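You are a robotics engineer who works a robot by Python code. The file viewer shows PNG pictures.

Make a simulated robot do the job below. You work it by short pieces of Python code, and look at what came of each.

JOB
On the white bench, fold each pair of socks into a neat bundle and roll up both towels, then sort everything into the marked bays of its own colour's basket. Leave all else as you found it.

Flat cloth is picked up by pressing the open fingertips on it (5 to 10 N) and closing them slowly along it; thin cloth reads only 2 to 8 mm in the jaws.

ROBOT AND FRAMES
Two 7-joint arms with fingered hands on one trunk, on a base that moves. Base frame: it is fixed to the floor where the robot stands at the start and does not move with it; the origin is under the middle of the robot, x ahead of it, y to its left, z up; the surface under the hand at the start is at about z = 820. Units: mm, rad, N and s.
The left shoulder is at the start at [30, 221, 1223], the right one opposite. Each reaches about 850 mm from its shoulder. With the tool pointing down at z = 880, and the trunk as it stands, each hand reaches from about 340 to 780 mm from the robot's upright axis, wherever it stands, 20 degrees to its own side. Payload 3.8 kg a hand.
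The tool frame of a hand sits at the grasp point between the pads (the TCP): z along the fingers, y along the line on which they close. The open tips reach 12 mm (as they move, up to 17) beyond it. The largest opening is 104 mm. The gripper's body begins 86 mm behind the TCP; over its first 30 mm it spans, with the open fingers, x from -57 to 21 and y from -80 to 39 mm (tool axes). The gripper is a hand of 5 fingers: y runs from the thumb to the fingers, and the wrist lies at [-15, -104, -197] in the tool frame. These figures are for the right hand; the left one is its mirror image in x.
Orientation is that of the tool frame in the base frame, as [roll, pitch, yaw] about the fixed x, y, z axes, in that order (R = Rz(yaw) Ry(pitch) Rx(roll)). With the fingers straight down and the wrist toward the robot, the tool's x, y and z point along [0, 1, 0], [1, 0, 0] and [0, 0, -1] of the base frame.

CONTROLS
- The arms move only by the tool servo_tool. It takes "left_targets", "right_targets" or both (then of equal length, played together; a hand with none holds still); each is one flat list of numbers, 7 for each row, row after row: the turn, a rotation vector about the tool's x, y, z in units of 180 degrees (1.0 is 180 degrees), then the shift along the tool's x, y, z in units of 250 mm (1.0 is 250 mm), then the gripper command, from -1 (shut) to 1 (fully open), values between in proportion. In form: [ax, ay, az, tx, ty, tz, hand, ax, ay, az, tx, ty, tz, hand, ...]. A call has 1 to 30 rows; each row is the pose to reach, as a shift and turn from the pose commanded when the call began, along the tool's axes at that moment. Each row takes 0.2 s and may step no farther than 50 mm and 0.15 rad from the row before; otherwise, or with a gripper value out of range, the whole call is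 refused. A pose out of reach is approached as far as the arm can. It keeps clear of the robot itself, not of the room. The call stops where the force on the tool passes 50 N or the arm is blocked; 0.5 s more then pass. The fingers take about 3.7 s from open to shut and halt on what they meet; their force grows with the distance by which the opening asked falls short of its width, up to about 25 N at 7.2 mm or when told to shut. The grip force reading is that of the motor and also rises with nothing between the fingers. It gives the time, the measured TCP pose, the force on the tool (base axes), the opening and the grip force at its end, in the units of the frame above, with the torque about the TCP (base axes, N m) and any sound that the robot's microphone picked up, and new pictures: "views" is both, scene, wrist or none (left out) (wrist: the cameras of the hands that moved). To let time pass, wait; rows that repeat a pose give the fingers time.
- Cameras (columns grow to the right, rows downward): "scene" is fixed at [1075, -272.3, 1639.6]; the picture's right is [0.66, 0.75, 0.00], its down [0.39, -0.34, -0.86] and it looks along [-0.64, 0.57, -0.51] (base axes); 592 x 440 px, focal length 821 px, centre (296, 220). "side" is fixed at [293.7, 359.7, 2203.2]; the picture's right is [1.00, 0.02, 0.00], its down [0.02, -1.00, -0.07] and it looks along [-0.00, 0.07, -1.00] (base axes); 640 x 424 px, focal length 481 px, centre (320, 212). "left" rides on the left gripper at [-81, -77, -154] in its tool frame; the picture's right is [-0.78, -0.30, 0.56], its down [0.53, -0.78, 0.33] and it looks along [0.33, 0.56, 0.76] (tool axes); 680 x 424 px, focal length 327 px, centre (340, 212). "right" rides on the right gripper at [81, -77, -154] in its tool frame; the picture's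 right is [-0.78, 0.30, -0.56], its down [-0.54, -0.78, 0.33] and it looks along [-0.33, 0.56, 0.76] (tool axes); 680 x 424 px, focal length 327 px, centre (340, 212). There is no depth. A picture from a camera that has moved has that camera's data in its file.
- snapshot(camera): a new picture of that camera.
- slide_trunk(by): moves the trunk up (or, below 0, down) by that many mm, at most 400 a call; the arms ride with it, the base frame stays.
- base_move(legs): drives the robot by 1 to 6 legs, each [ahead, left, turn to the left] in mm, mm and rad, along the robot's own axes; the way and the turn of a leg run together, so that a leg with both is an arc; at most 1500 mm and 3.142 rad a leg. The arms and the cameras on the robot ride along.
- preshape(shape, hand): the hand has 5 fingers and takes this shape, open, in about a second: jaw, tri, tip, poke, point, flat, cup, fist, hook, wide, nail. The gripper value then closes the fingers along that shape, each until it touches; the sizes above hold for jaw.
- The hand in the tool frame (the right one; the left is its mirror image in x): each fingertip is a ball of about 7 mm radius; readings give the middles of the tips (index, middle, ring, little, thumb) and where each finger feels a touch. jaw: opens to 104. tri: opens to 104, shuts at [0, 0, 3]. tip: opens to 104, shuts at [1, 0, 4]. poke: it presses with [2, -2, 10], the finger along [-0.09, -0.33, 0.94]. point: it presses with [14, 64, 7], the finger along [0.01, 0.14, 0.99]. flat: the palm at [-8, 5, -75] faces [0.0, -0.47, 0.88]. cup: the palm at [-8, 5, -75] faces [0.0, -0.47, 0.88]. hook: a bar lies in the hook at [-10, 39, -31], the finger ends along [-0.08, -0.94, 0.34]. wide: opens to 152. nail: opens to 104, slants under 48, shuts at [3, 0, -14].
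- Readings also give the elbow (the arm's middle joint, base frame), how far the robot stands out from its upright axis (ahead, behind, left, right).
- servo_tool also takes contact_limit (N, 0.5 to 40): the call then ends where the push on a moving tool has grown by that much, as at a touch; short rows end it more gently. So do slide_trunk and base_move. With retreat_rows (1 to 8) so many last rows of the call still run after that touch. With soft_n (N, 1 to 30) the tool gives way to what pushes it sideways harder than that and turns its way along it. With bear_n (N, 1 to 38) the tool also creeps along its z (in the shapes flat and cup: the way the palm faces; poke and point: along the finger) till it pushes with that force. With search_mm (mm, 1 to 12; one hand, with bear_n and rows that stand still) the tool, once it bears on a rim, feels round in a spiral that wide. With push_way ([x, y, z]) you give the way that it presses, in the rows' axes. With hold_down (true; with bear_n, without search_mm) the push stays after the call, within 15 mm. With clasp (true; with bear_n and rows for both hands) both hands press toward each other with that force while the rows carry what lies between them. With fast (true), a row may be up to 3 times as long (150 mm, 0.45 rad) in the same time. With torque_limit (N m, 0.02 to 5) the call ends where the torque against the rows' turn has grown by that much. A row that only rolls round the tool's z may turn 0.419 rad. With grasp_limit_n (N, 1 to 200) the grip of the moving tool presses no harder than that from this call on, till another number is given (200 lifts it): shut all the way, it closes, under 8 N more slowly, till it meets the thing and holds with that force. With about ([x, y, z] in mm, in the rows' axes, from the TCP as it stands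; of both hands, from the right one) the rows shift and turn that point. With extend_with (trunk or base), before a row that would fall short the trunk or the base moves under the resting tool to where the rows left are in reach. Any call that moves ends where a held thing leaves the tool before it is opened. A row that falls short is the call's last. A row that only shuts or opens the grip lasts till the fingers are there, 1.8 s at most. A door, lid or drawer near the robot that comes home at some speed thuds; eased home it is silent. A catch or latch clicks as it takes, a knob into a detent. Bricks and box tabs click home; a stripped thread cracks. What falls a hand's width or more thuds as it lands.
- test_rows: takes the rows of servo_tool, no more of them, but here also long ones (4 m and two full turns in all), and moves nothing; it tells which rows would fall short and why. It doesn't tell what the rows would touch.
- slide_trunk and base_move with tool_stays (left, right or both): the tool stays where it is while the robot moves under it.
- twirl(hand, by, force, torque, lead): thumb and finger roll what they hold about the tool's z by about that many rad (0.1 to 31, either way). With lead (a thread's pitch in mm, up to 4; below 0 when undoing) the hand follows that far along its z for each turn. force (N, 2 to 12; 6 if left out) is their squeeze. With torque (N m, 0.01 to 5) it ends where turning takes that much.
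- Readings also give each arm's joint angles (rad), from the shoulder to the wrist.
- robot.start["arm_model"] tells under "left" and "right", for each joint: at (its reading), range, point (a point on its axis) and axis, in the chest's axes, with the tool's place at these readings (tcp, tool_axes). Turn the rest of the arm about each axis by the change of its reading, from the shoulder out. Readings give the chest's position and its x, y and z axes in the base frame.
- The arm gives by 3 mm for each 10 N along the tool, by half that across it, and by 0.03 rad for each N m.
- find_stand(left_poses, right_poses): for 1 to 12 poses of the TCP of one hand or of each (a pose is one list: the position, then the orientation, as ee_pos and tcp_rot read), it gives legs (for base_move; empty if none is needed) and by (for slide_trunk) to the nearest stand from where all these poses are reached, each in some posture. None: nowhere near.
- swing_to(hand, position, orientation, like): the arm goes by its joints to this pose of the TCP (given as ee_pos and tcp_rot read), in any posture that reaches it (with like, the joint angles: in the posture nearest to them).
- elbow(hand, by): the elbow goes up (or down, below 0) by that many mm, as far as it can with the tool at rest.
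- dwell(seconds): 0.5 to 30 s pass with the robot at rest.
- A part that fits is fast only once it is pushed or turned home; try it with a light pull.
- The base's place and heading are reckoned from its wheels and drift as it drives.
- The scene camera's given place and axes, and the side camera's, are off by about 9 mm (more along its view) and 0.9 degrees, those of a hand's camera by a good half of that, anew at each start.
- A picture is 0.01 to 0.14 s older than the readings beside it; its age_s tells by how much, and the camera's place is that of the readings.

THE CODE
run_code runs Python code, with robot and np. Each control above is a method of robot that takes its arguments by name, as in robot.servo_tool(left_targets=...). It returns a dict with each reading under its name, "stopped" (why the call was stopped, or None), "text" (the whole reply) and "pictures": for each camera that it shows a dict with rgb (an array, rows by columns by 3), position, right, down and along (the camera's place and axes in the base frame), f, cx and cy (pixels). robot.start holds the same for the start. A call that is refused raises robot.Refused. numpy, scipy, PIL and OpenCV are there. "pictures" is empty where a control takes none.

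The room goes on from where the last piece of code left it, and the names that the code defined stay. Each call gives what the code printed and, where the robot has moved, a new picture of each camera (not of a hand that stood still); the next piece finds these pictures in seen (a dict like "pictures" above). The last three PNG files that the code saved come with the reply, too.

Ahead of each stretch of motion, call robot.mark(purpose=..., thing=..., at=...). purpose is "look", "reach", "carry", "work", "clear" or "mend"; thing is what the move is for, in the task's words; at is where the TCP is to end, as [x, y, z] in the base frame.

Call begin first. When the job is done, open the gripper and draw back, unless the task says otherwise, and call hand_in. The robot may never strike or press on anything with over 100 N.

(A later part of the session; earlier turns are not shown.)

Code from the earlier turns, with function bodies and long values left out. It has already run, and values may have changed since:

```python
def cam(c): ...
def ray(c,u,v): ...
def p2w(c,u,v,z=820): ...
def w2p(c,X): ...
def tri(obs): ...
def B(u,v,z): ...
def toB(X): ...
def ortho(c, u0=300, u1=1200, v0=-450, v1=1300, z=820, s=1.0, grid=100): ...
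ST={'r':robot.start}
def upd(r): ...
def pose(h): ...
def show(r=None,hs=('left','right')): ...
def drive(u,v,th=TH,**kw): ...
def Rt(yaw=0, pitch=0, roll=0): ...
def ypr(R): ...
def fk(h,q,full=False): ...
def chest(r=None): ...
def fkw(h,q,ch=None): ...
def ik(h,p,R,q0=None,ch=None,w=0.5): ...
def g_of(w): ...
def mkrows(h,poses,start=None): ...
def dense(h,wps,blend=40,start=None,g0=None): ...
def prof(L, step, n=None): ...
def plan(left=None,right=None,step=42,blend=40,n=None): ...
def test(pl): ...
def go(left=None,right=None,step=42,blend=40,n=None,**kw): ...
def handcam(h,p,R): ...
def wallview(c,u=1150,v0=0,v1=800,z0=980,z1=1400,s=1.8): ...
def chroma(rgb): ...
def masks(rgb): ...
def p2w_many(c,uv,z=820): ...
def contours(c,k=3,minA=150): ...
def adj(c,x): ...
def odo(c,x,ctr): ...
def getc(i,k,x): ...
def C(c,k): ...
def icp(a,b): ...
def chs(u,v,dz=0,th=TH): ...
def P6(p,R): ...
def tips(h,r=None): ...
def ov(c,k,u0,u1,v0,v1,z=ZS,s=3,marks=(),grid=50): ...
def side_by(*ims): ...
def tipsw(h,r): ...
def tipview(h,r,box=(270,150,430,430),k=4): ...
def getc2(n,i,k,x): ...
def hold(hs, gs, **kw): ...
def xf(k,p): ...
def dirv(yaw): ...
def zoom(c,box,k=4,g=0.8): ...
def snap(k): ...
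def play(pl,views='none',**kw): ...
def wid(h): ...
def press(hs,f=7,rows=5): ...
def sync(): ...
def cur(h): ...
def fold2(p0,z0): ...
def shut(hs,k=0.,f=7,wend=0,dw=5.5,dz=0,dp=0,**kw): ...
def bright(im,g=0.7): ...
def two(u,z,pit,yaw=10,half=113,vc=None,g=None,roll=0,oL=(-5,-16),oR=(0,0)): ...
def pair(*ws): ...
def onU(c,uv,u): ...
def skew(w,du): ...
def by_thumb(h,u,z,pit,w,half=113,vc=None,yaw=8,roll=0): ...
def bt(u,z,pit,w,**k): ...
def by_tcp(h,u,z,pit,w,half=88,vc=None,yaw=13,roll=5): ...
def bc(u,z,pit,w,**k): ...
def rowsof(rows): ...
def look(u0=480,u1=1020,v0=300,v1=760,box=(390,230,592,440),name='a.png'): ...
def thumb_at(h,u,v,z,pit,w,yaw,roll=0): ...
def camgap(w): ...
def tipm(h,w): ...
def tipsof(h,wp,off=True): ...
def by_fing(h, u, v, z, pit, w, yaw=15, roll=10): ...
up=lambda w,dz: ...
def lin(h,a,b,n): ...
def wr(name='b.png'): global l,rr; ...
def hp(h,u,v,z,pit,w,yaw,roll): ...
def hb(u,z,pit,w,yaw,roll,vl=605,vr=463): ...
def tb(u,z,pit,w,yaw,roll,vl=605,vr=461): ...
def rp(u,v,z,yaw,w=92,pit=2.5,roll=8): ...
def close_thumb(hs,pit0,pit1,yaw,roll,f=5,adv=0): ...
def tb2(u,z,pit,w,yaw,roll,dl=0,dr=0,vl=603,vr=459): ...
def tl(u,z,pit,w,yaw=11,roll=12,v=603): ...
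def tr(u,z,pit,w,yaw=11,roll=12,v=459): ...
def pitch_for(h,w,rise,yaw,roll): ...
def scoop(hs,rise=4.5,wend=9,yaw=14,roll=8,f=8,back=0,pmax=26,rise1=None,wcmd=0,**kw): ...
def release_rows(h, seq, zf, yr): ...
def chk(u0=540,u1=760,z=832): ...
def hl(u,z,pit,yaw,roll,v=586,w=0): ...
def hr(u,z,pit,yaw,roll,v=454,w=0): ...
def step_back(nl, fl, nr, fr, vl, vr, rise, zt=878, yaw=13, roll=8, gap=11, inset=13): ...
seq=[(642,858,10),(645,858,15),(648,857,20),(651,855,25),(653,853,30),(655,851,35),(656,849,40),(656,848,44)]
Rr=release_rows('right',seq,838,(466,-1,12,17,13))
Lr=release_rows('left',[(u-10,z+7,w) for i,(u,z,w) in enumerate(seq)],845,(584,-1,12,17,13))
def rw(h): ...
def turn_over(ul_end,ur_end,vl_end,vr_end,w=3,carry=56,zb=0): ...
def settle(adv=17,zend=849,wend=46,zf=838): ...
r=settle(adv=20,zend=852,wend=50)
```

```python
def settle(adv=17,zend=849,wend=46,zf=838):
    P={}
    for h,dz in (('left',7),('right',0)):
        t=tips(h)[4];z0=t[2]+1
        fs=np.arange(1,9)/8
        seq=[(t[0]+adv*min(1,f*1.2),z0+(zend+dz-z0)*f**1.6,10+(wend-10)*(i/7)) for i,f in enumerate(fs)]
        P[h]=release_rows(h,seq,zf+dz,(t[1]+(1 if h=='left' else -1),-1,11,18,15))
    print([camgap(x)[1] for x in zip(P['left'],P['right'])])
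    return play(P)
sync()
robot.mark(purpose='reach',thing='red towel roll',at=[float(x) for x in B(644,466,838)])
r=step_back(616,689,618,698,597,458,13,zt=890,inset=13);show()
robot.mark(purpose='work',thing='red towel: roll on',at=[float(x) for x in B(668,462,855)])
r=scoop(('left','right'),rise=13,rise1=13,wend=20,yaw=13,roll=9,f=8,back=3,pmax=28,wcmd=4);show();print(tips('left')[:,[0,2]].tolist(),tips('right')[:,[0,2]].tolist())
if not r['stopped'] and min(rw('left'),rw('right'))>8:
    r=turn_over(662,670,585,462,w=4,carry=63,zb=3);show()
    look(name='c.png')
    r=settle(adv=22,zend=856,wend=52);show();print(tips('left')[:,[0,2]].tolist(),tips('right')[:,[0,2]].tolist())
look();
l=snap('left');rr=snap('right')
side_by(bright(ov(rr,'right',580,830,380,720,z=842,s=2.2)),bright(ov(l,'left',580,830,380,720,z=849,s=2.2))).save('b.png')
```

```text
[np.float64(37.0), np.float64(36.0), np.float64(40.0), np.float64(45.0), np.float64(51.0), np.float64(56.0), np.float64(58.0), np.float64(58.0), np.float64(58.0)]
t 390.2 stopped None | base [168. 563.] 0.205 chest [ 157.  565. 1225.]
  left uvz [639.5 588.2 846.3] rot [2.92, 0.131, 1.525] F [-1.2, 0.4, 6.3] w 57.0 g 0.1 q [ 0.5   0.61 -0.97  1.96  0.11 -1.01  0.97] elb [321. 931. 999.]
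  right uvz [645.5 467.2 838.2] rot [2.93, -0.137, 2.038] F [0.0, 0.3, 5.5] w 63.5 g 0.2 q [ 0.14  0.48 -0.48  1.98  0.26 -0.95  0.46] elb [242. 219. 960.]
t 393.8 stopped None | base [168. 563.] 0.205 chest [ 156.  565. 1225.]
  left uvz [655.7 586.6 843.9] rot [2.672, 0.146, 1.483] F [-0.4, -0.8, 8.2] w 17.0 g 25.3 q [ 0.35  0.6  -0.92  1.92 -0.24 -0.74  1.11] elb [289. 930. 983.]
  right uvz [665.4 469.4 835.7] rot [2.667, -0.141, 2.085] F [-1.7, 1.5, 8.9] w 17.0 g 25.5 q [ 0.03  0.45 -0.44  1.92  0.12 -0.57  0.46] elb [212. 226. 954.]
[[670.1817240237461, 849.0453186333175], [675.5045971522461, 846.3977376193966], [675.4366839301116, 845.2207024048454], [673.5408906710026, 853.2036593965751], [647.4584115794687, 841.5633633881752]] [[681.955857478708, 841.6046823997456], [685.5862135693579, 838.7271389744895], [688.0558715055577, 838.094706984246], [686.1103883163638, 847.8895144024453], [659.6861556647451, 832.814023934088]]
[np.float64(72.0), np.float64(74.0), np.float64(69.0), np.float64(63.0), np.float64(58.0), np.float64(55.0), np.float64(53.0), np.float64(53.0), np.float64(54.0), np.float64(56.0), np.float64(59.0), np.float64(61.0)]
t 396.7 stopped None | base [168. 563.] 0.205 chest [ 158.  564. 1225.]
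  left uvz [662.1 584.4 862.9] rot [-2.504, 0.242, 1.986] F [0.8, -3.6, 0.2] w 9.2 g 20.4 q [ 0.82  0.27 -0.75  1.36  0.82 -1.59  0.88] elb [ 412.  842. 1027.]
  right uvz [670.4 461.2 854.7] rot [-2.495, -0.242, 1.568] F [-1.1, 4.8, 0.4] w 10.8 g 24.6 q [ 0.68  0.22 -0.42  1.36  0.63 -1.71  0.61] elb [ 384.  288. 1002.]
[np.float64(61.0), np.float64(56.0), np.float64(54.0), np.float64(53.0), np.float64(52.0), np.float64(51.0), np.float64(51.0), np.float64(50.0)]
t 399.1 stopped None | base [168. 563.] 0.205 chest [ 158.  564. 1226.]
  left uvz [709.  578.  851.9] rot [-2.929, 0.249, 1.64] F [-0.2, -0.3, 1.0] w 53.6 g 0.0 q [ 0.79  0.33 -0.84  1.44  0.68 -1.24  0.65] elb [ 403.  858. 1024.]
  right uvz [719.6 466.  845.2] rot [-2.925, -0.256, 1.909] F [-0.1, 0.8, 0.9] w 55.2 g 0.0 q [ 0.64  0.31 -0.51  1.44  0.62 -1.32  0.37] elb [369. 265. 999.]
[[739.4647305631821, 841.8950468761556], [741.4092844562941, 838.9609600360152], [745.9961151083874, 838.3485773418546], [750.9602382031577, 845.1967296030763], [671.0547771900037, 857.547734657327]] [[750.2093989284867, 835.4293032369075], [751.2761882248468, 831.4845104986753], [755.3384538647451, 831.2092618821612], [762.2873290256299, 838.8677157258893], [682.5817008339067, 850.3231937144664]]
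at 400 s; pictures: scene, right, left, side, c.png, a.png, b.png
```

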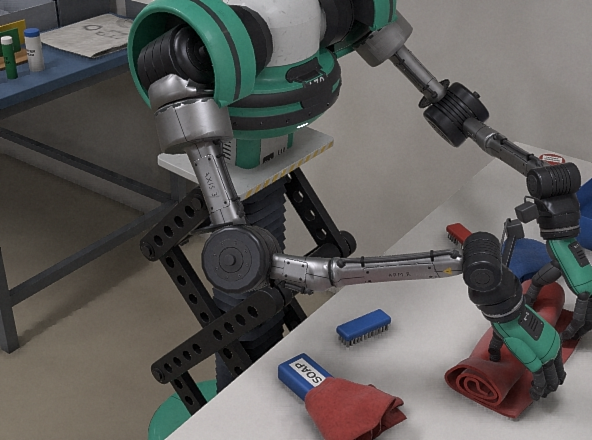

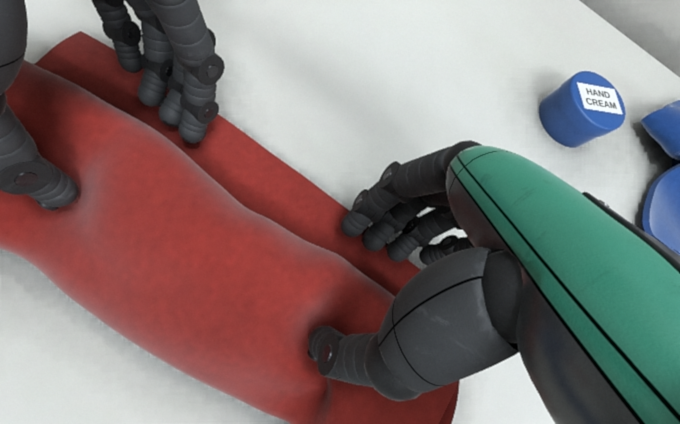

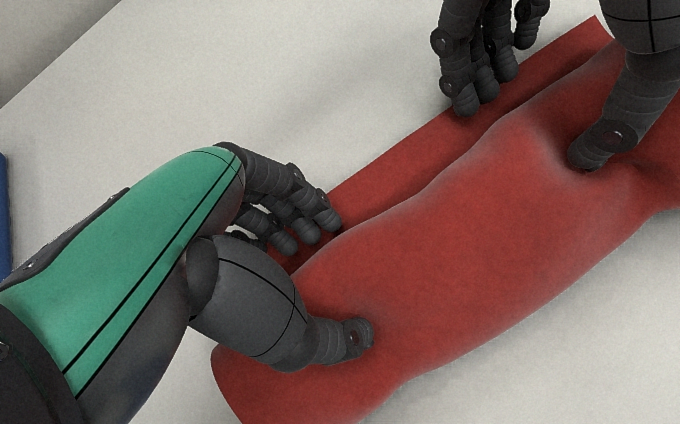

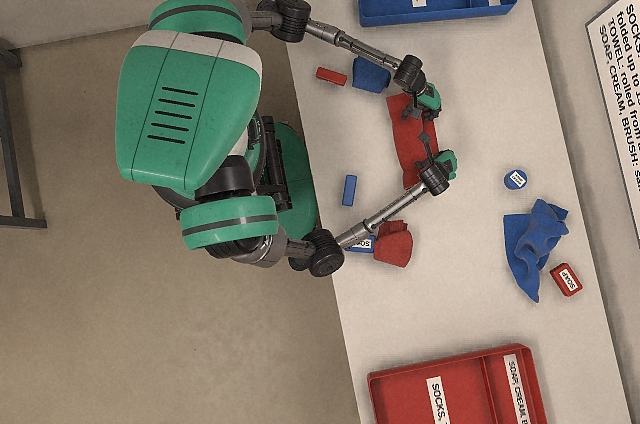

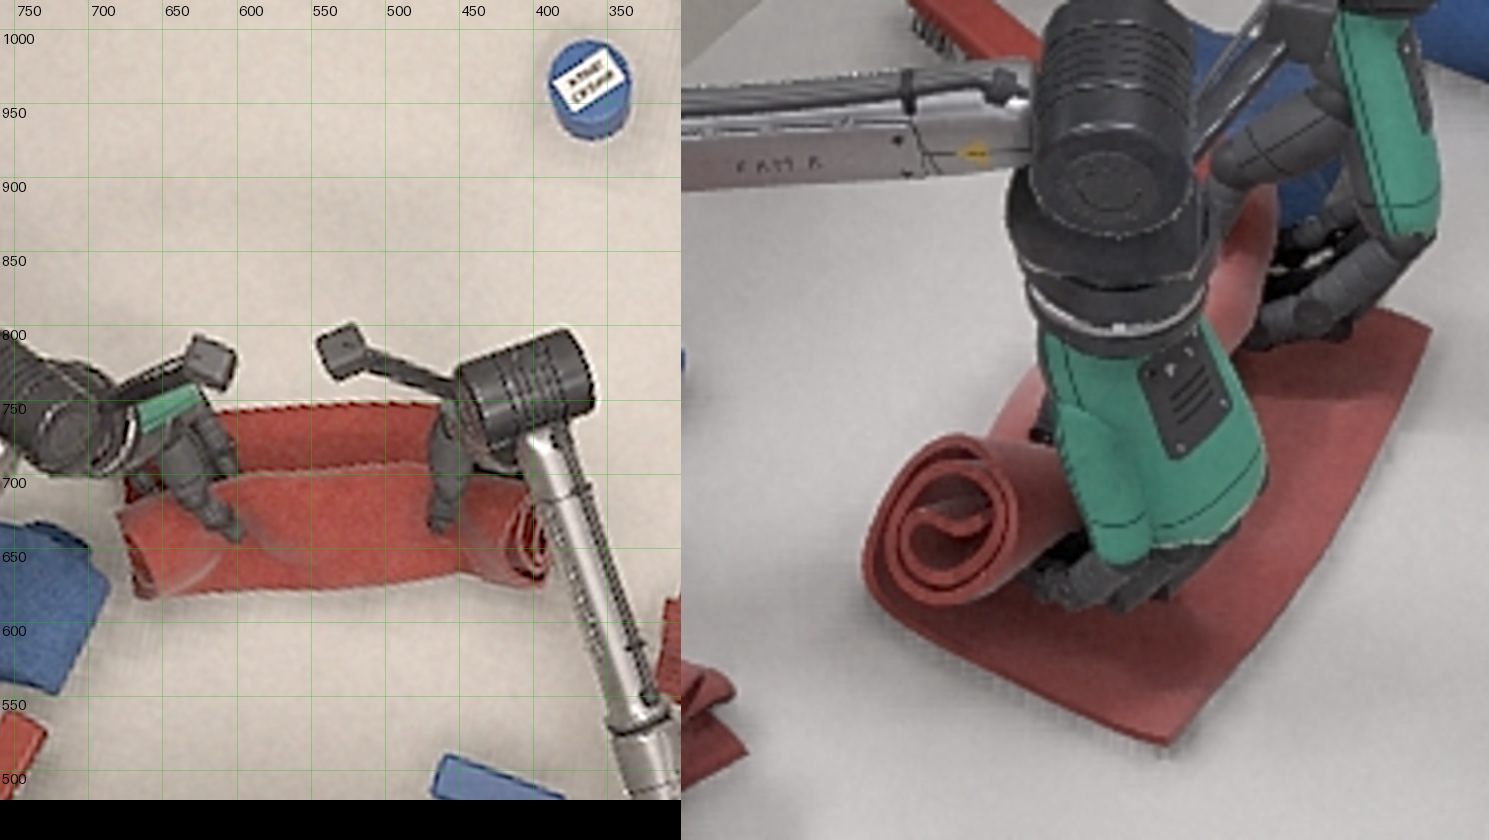

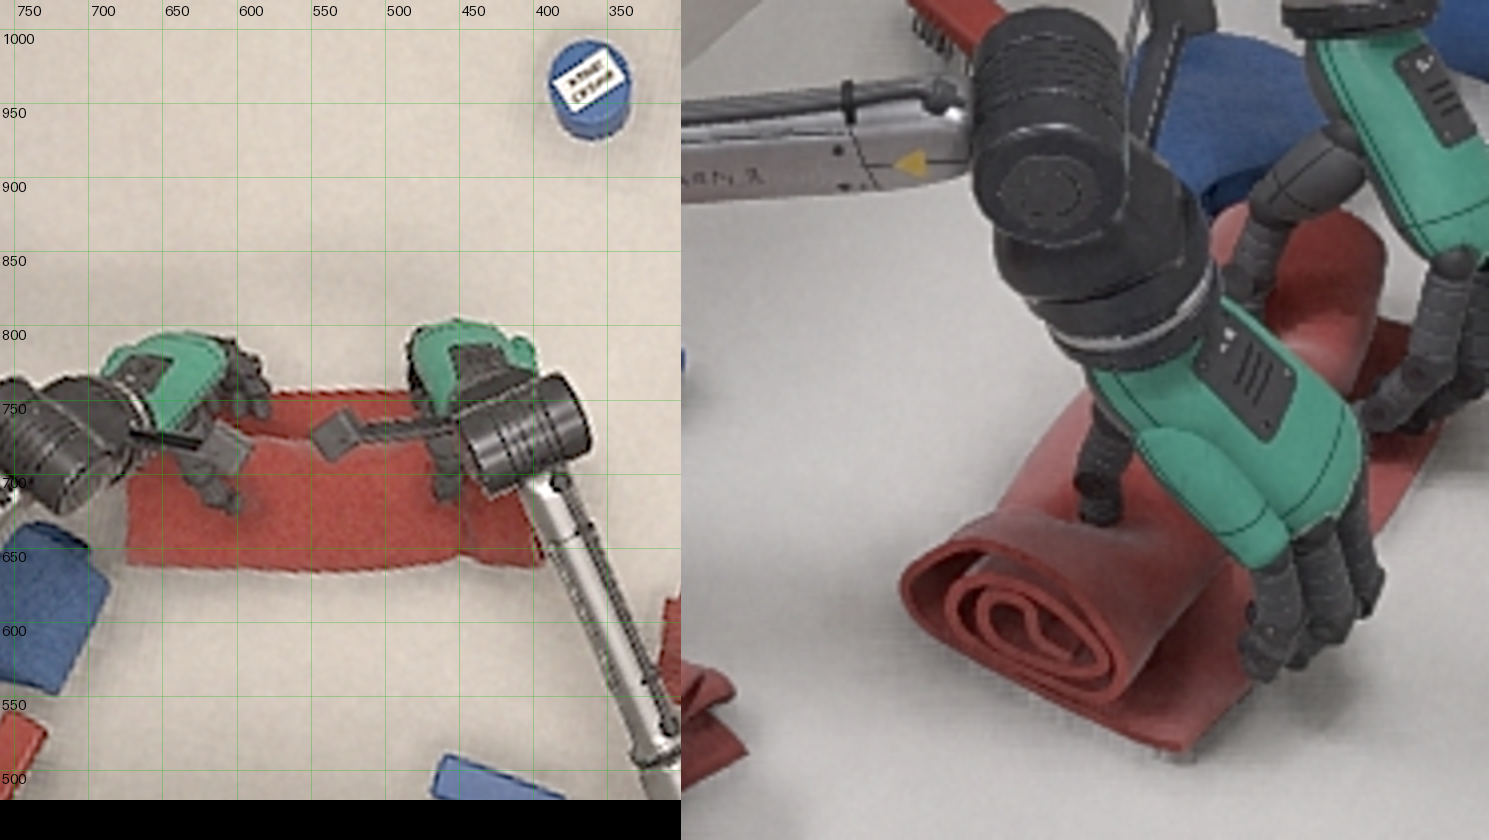

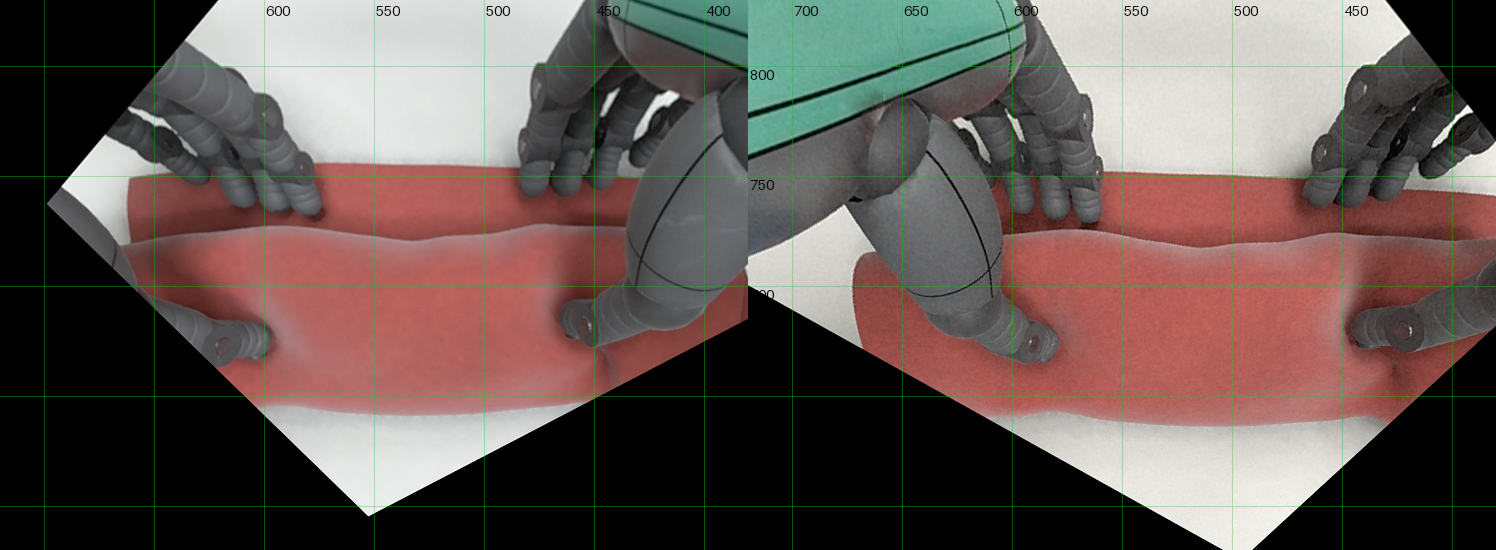

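```python
sync()
robot.mark(purpose='reach',thing='red towel roll',at=[float(x) for x in B(668,466,838)])
r=step_back(638,722,641,724,595,459,13,zt=897,inset=11);show()
robot.mark(purpose='work',thing='red towel: last half turn',at=[float(x) for x in B(712,462,857)])
r=scoop(('left','right'),rise=13,rise1=14,wend=24,yaw=13,roll=9,f=8,back=4,pmax=28,wcmd=8);show();print(tips('left')[:,[0,2]].tolist(),tips('right')[:,[0,2]].tolist())
if not r['stopped'] and min(rw('left'),rw('right'))>8:
    r=turn_over(708,714,582,463,w=8,carry=52,zb=4);show()
look();wr()
```

```text
[np.float64(47.0), np.float64(42.0), np.float64(40.0), np.float64(43.0), np.float64(46.0), np.float64(49.0), np.float64(51.0), np.float64(51.0), np.float64(51.0), np.float64(51.0)]
t 405.2 stopped None | base [168. 563.] 0.205 chest [ 158.  564. 1225.]
  left uvz [668.9 584.  847.5] rot [2.942, 0.138, 1.527] F [1.4, -0.7, 5.3] w 72.2 g 0.1 q [ 0.54  0.53 -0.92  1.86  0.19 -1.    0.88] elb [336. 913. 996.]
  right uvz [671.7 468.7 838. ] rot [2.946, -0.137, 2.038] F [0.5, 0.2, 5.9] w 69.2 g 0.1 q [ 0.25  0.48 -0.52  1.88  0.3  -0.95  0.46] elb [270. 223. 965.]
t 409.4 stopped None | base [168. 563.] 0.205 chest [ 156.  565. 1225.]
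  left uvz [688.2 583.3 845.9] rot [2.684, 0.147, 1.484] F [-0.6, -0.4, 9.9] w 18.2 g 24.9 q [ 0.4   0.52 -0.87  1.82 -0.14 -0.72  1.  ] elb [305. 911. 979.]
  right uvz [690.8 471.1 833.3] rot [2.692, -0.141, 2.078] F [-1.1, 0.8, 8.3] w 21.2 g 24.8 q [ 0.14  0.45 -0.48  1.83  0.17 -0.59  0.46] elb [241. 229. 956.]
[[704.9920939923791, 851.030218963495], [708.6099755928466, 848.6640829077686], [708.7240096644432, 845.6757131893478], [708.9637731619662, 856.6471319644462], [680.6394514265221, 842.6550020110028]] [[709.1284791871569, 839.3959371853871], [711.9804954995524, 836.3008868834912], [714.2659505052231, 836.3430221335052], [712.1315346132845, 845.0316627828126], [683.954366143287, 830.0692528276365]]
[np.float64(67.0), np.float64(70.0), np.float64(65.0), np.float64(59.0), np.float64(53.0), np.float64(51.0), np.float64(49.0), np.float64(49.0), np.float64(50.0), np.float64(52.0), np.float64(55.0), np.float64(57.0)]
t 412.3 stopped None | base [168. 563.] 0.205 chest [ 158.  564. 1225.]
  left uvz [708.9 580.8 863. ] rot [-2.496, 0.237, 1.997] F [1.3, -4.0, 0.2] w 10.6 g 9.6 q [ 0.95  0.15 -0.74  1.06  0.81 -1.54  0.77] elb [ 439.  808. 1054.]
  right uvz [714.5 464.  855.8] rot [-2.498, -0.244, 1.571] F [-1.3, 5.3, 0.3] w 14.3 g 23.6 q [ 0.86  0.2  -0.51  1.08  0.7  -1.61  0.56] elb [ 420.  297. 1038.]
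at 412 s; pictures: scene, right, left, side, a.png, b.png
```

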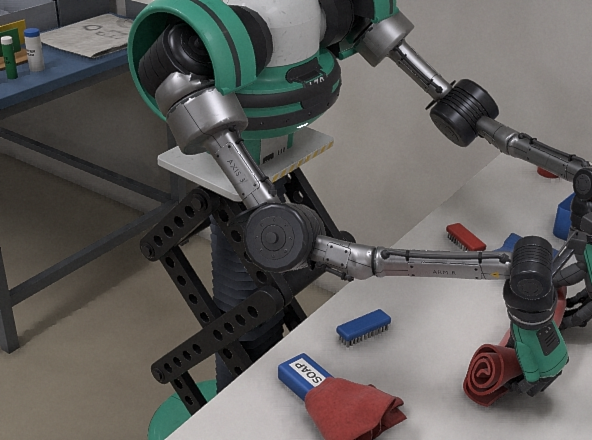

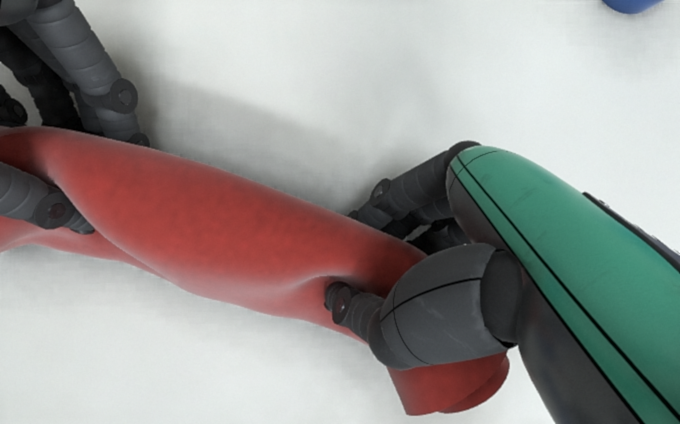

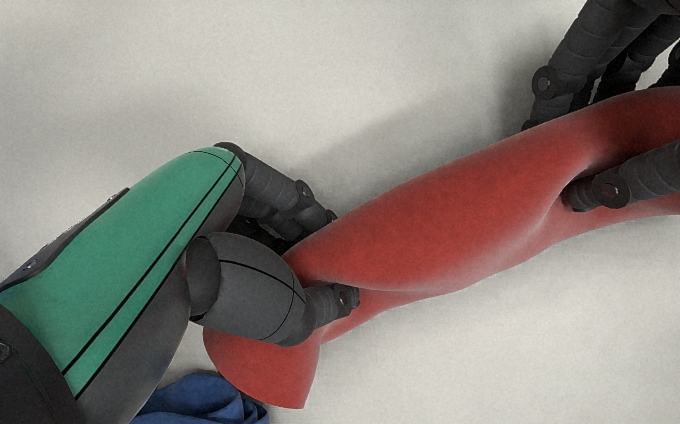

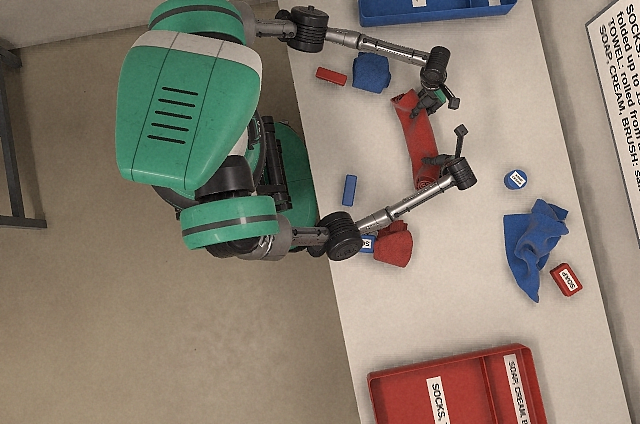

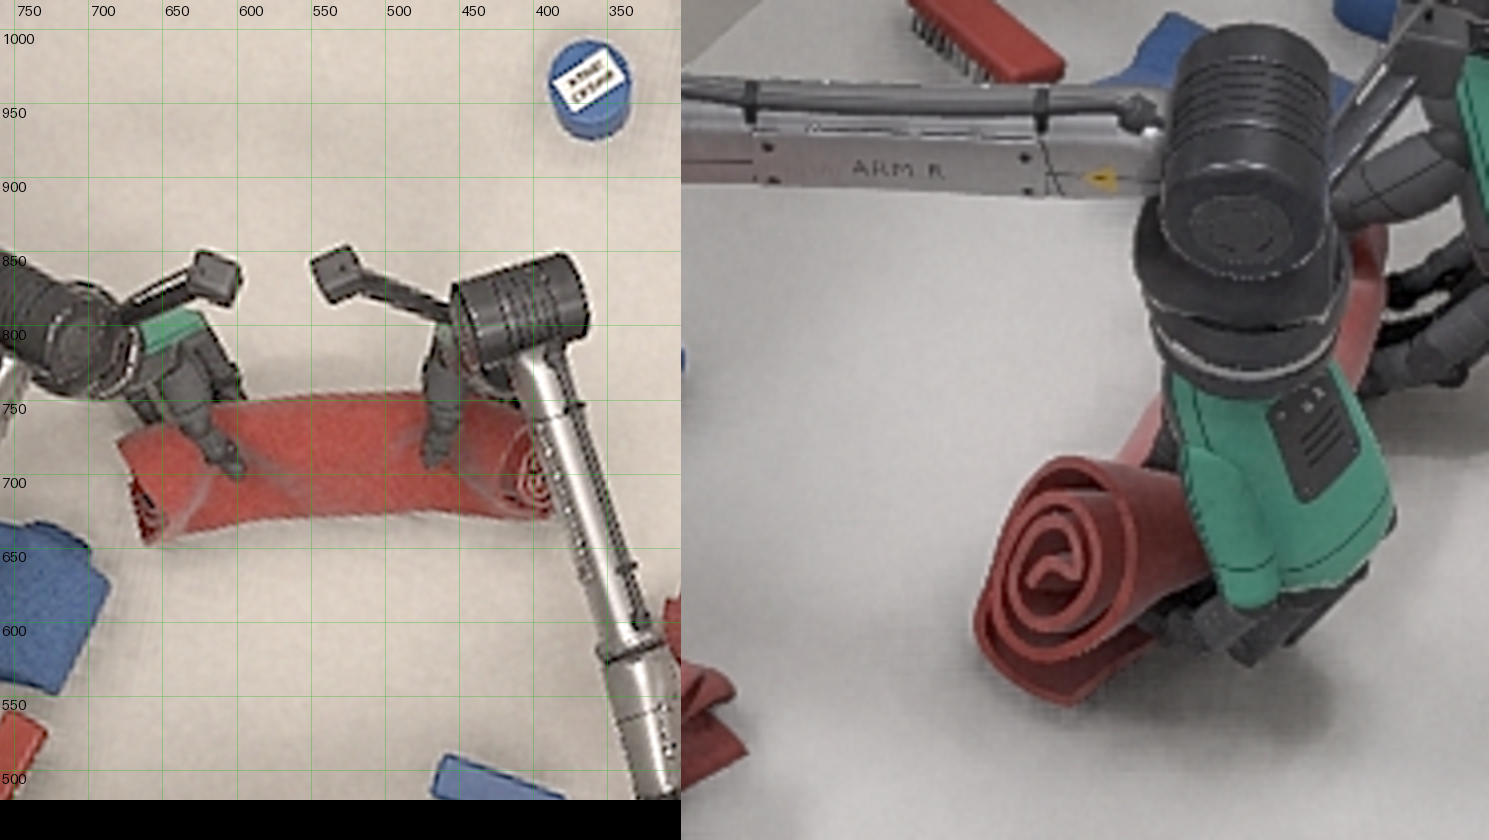

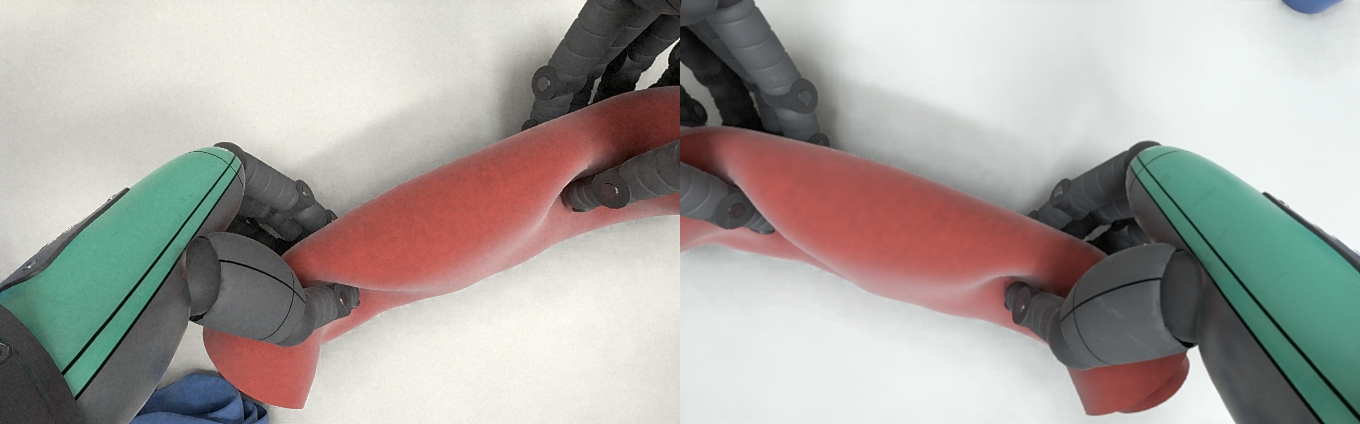

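```python
sd=snap('side');sc=snap('scene')
bright(ov(sd,'side',780,1130,-130,420,z=828,s=2.6)).save('a.png')
zoom(sd,(480,170,600,320),7).save('b.png')
```

```text
at 412 s; pictures: a.png, b.png
```

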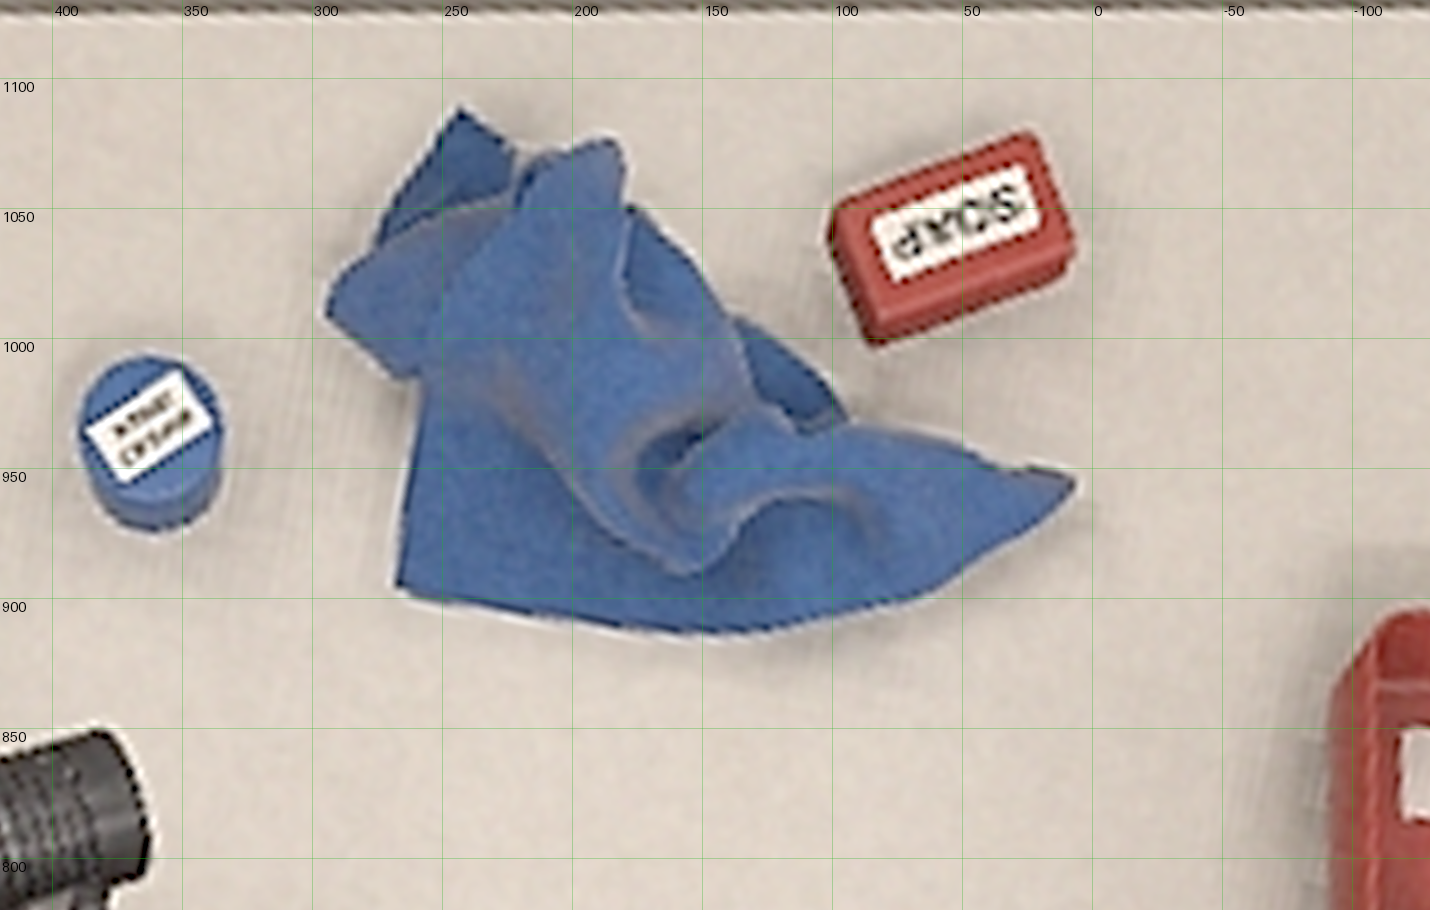

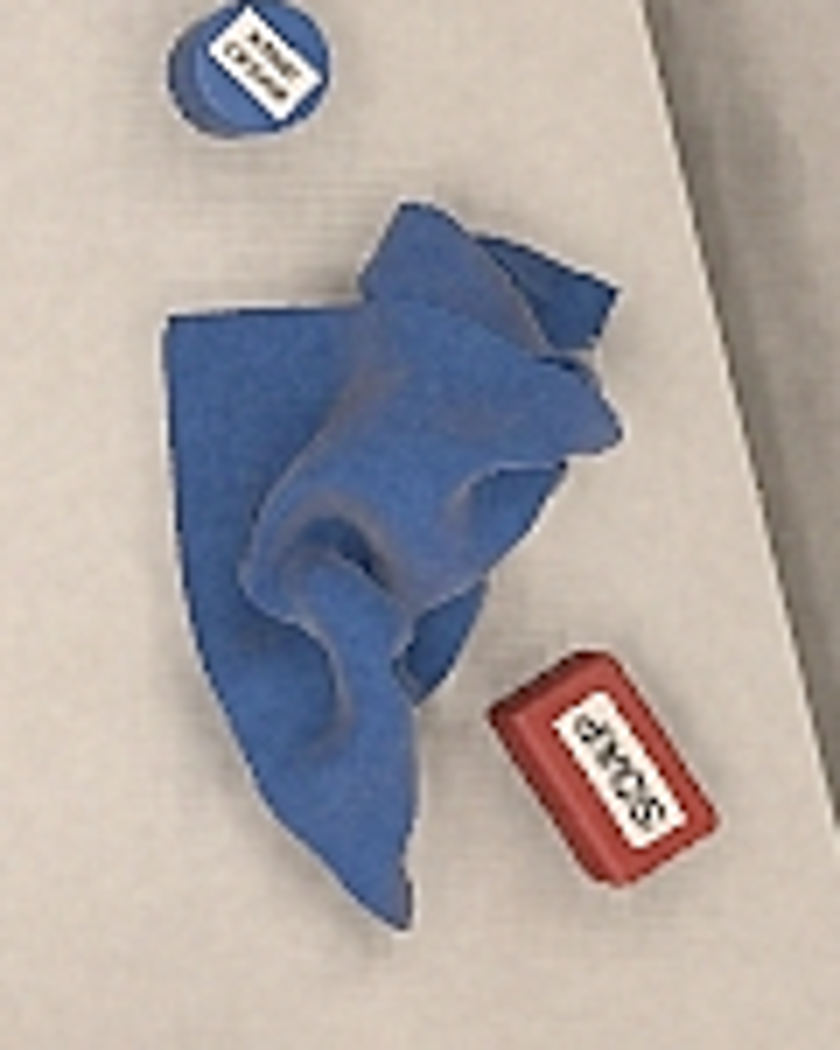

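```python
robot.mark(purpose='carry',thing='red towel roll: set aside until both are rolled',at=[float(x) for x in B(712,45,856)])
r=drive(185,143);sync();show()
sd=snap('side');bright(ov(sd,'side',450,1130,-200,450,z=828,s=1.4)).save('a.png');wr()
```

```text
t 415.8 stopped None | base [183. 151.] 0.215 chest [ 175.  152. 1225.]
  left uvz [725.3 175.4 862.4] rot [-2.496, 0.235, 2.008] F [1.4, -4.1, -0.1] w 10.6 g 9.3 q [ 0.95  0.15 -0.74  1.06  0.81 -1.54  0.77] elb [ 452.  398. 1054.]
  right uvz [732.   58.2 855.6] rot [-2.496, -0.244, 1.581] F [-1.1, 5.0, 0.1] w 11.5 g 12.0 q [ 0.86  0.2  -0.51  1.08  0.71 -1.61  0.56] elb [ 439. -113. 1038.]
at 416 s; pictures: scene, right, left, side, a.png, b.png
```

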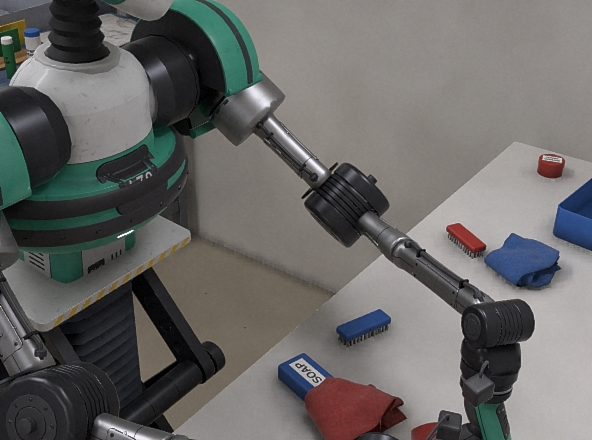

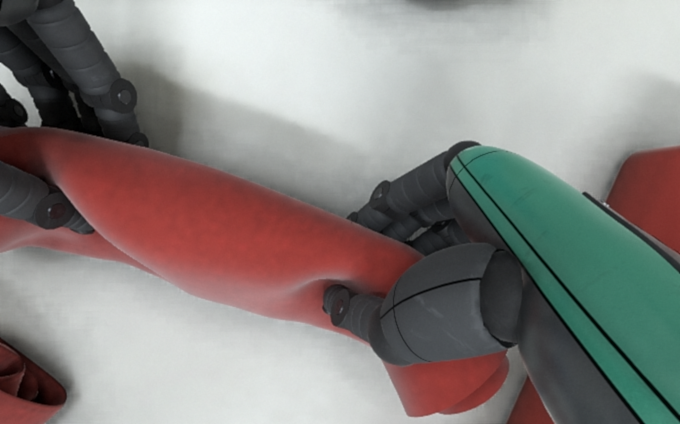

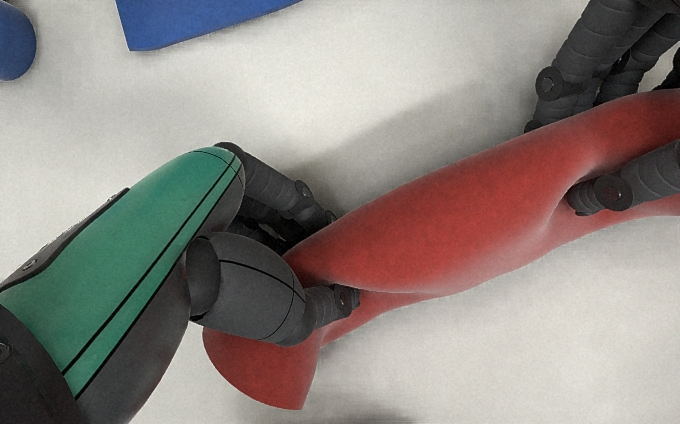

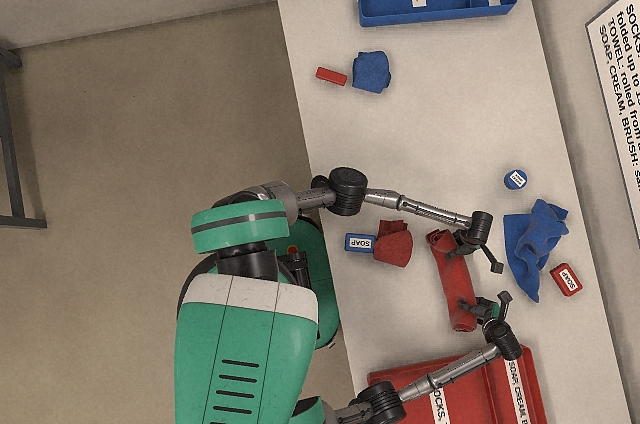

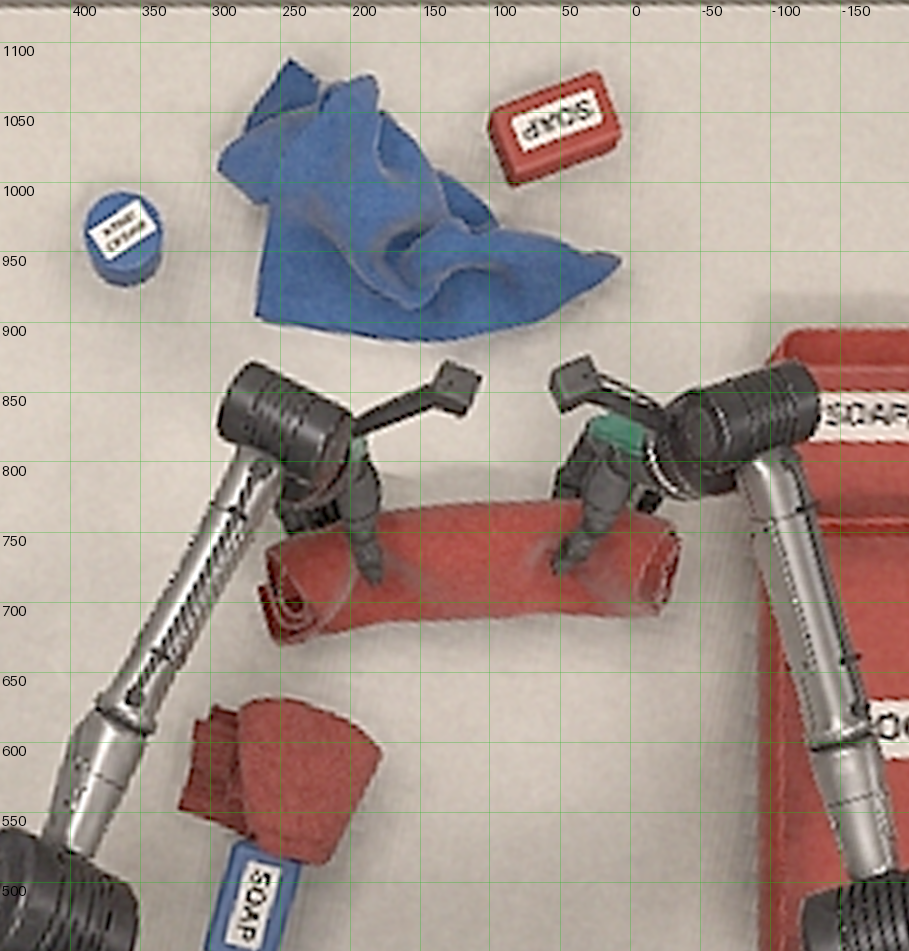

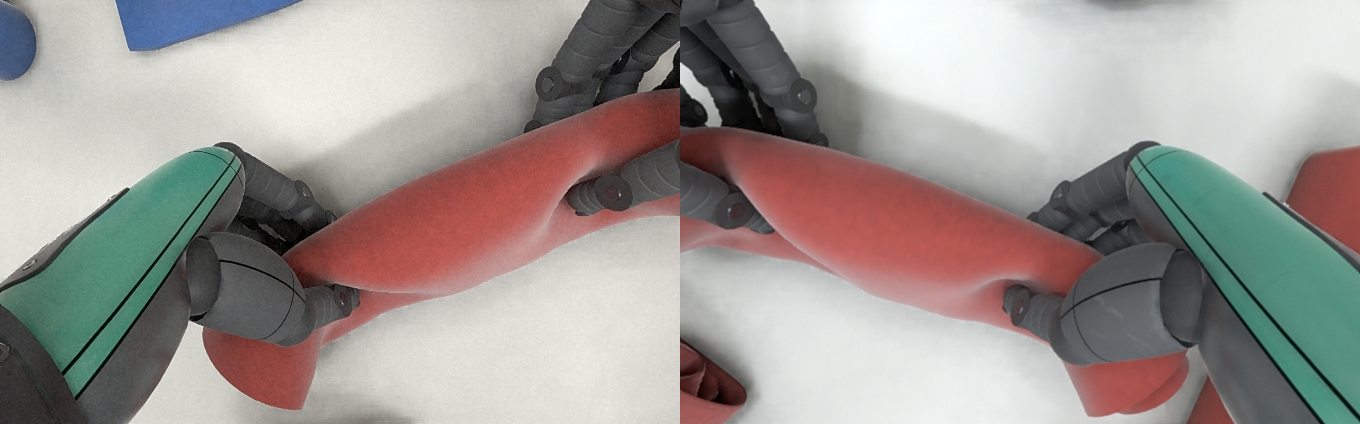

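```python
robot.mark(purpose='clear',thing='red towel roll',at=[float(x) for x in B(755,62,850)])
def settle(adv=17,zend=849,wend=46,zf=838,w0=10):
    P={}
    for h,dz in (('left',7),('right',0)):
        t=tips(h)[4];z0=t[2]+1;n=max(8,int(np.ceil((wend-w0)/5.5))+1)
        fs=np.arange(1,n+1)/n
        seq=[(t[0]+adv*min(1,f*1.2),z0+(zend+dz-z0)*f**1.6,w0+(wend-w0)*(i/(n-1))) for i,f in enumerate(fs)]
        P[h]=release_rows(h,seq,zf+dz,(t[1]+(1 if h=='left' else -1),-1,11,18,15))
    print([camgap(x)[1] for x in zip(P['left'],P['right'])])
    return play(P)
r=settle(adv=8,zend=859,wend=56,zf=835,w0=15);show();print(tips('left')[:,[0,2]].tolist(),tips('right')[:,[0,2]].tolist())
sd=snap('side');bright(ov(sd,'side',550,1130,-200,450,z=828,s=1.4)).save('a.png');wr()
for h,p,ya in (('left',B(915,240,838),-5),('right',B(915,45,832),12),('right',B(935,25,832),20)):
    for dz in (0,-100,-150):
        print(h,np.round(toB(p)),dz,[(pit,round(ik(h,p,Rt(ya,pit,0),ch=chs(183,151,dz,0.215))[1],1)) for pit in (3,10,20,30)])
```

```text
[np.float64(55.0), np.float64(51.0), np.float64(47.0), np.float64(45.0), np.float64(43.0), np.float64(42.0), np.float64(41.0), np.float64(40.0), np.float64(39.0)]
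t 419.2 stopped None | base [183. 151.] 0.215 chest [ 175.  152. 1225.]
  left uvz [754.7 168.2 858.4] rot [-2.858, 0.254, 1.661] F [-0.1, 0.0, 0.1] w 54.5 g 0.0 q [ 0.89  0.22 -0.79  1.21  0.72 -1.29  0.54] elb [ 439.  416. 1040.]
  right uvz [763.5  64.9 852.2] rot [-2.859, -0.255, 1.904] F [0.3, 0.7, 0.2] w 54.5 g 0.1 q [ 0.78  0.26 -0.54  1.24  0.66 -1.34  0.34] elb [ 422. -127. 1022.]
[[785.9155576977379, 846.498704432779], [787.3915603590858, 842.8616945756086], [790.2222696781236, 842.221882437645], [799.3848633250739, 848.9073111819705], [719.8017198827544, 865.6679443684137]] [[794.823023125357, 840.4479010429337], [797.0785492174111, 835.8676994026165], [801.0886095851462, 835.6671007224863], [808.2208503987714, 842.9429703456589], [728.4501975592318, 859.1910233366556]]
left [915. 240. 838.] 0 [(3, np.float64(4.6)), (10, np.float64(0.0)), (20, np.float64(0.0)), (30, np.float64(0.0))]
left [915. 240. 838.] -100 [(3, np.float64(0.0)), (10, np.float64(0.0)), (20, np.float64(0.0)), (30, np.float64(0.0))]
left [915. 240. 838.] -150 [(3, np.float64(0.0)), (10, np.float64(0.0)), (20, np.float64(0.0)), (30, np.float64(0.0))]
right [915.  45. 832.] 0 [(3, np.float64(4.0)), (10, np.float64(0.0)), (20, np.float64(0.0)), (30, np.float64(0.0))]
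right [915.  45. 832.] -100 [(3, np.float64(0.0)), (10, np.float64(0.0)), (20, np.float64(0.0)), (30, np.float64(0.0))]
right [915.  45. 832.] -150 [(3, np.float64(0.0)), (10, np.float64(0.0)), (20, np.float64(0.0)), (30, np.float64(0.0))]
right [935.  25. 832.] 0 [(3, np.float64(21.4)), (10, np.float64(9.5)), (20, np.float64(0.0)), (30, np.float64(0.0))]
right [935.  25. 832.] -100 [(3, np.float64(2.5)), (10, np.float64(0.0)), (20, np.float64(0.0)), (30, np.float64(0.0))]
right [935.  25. 832.] -150 [(3, np.float64(0.0)), (10, np.float64(0.0)), (20, np.float64(0.0)), (30, np.float64(0.0))]
at 419 s; pictures: scene, right, left, side, a.png, b.png
```

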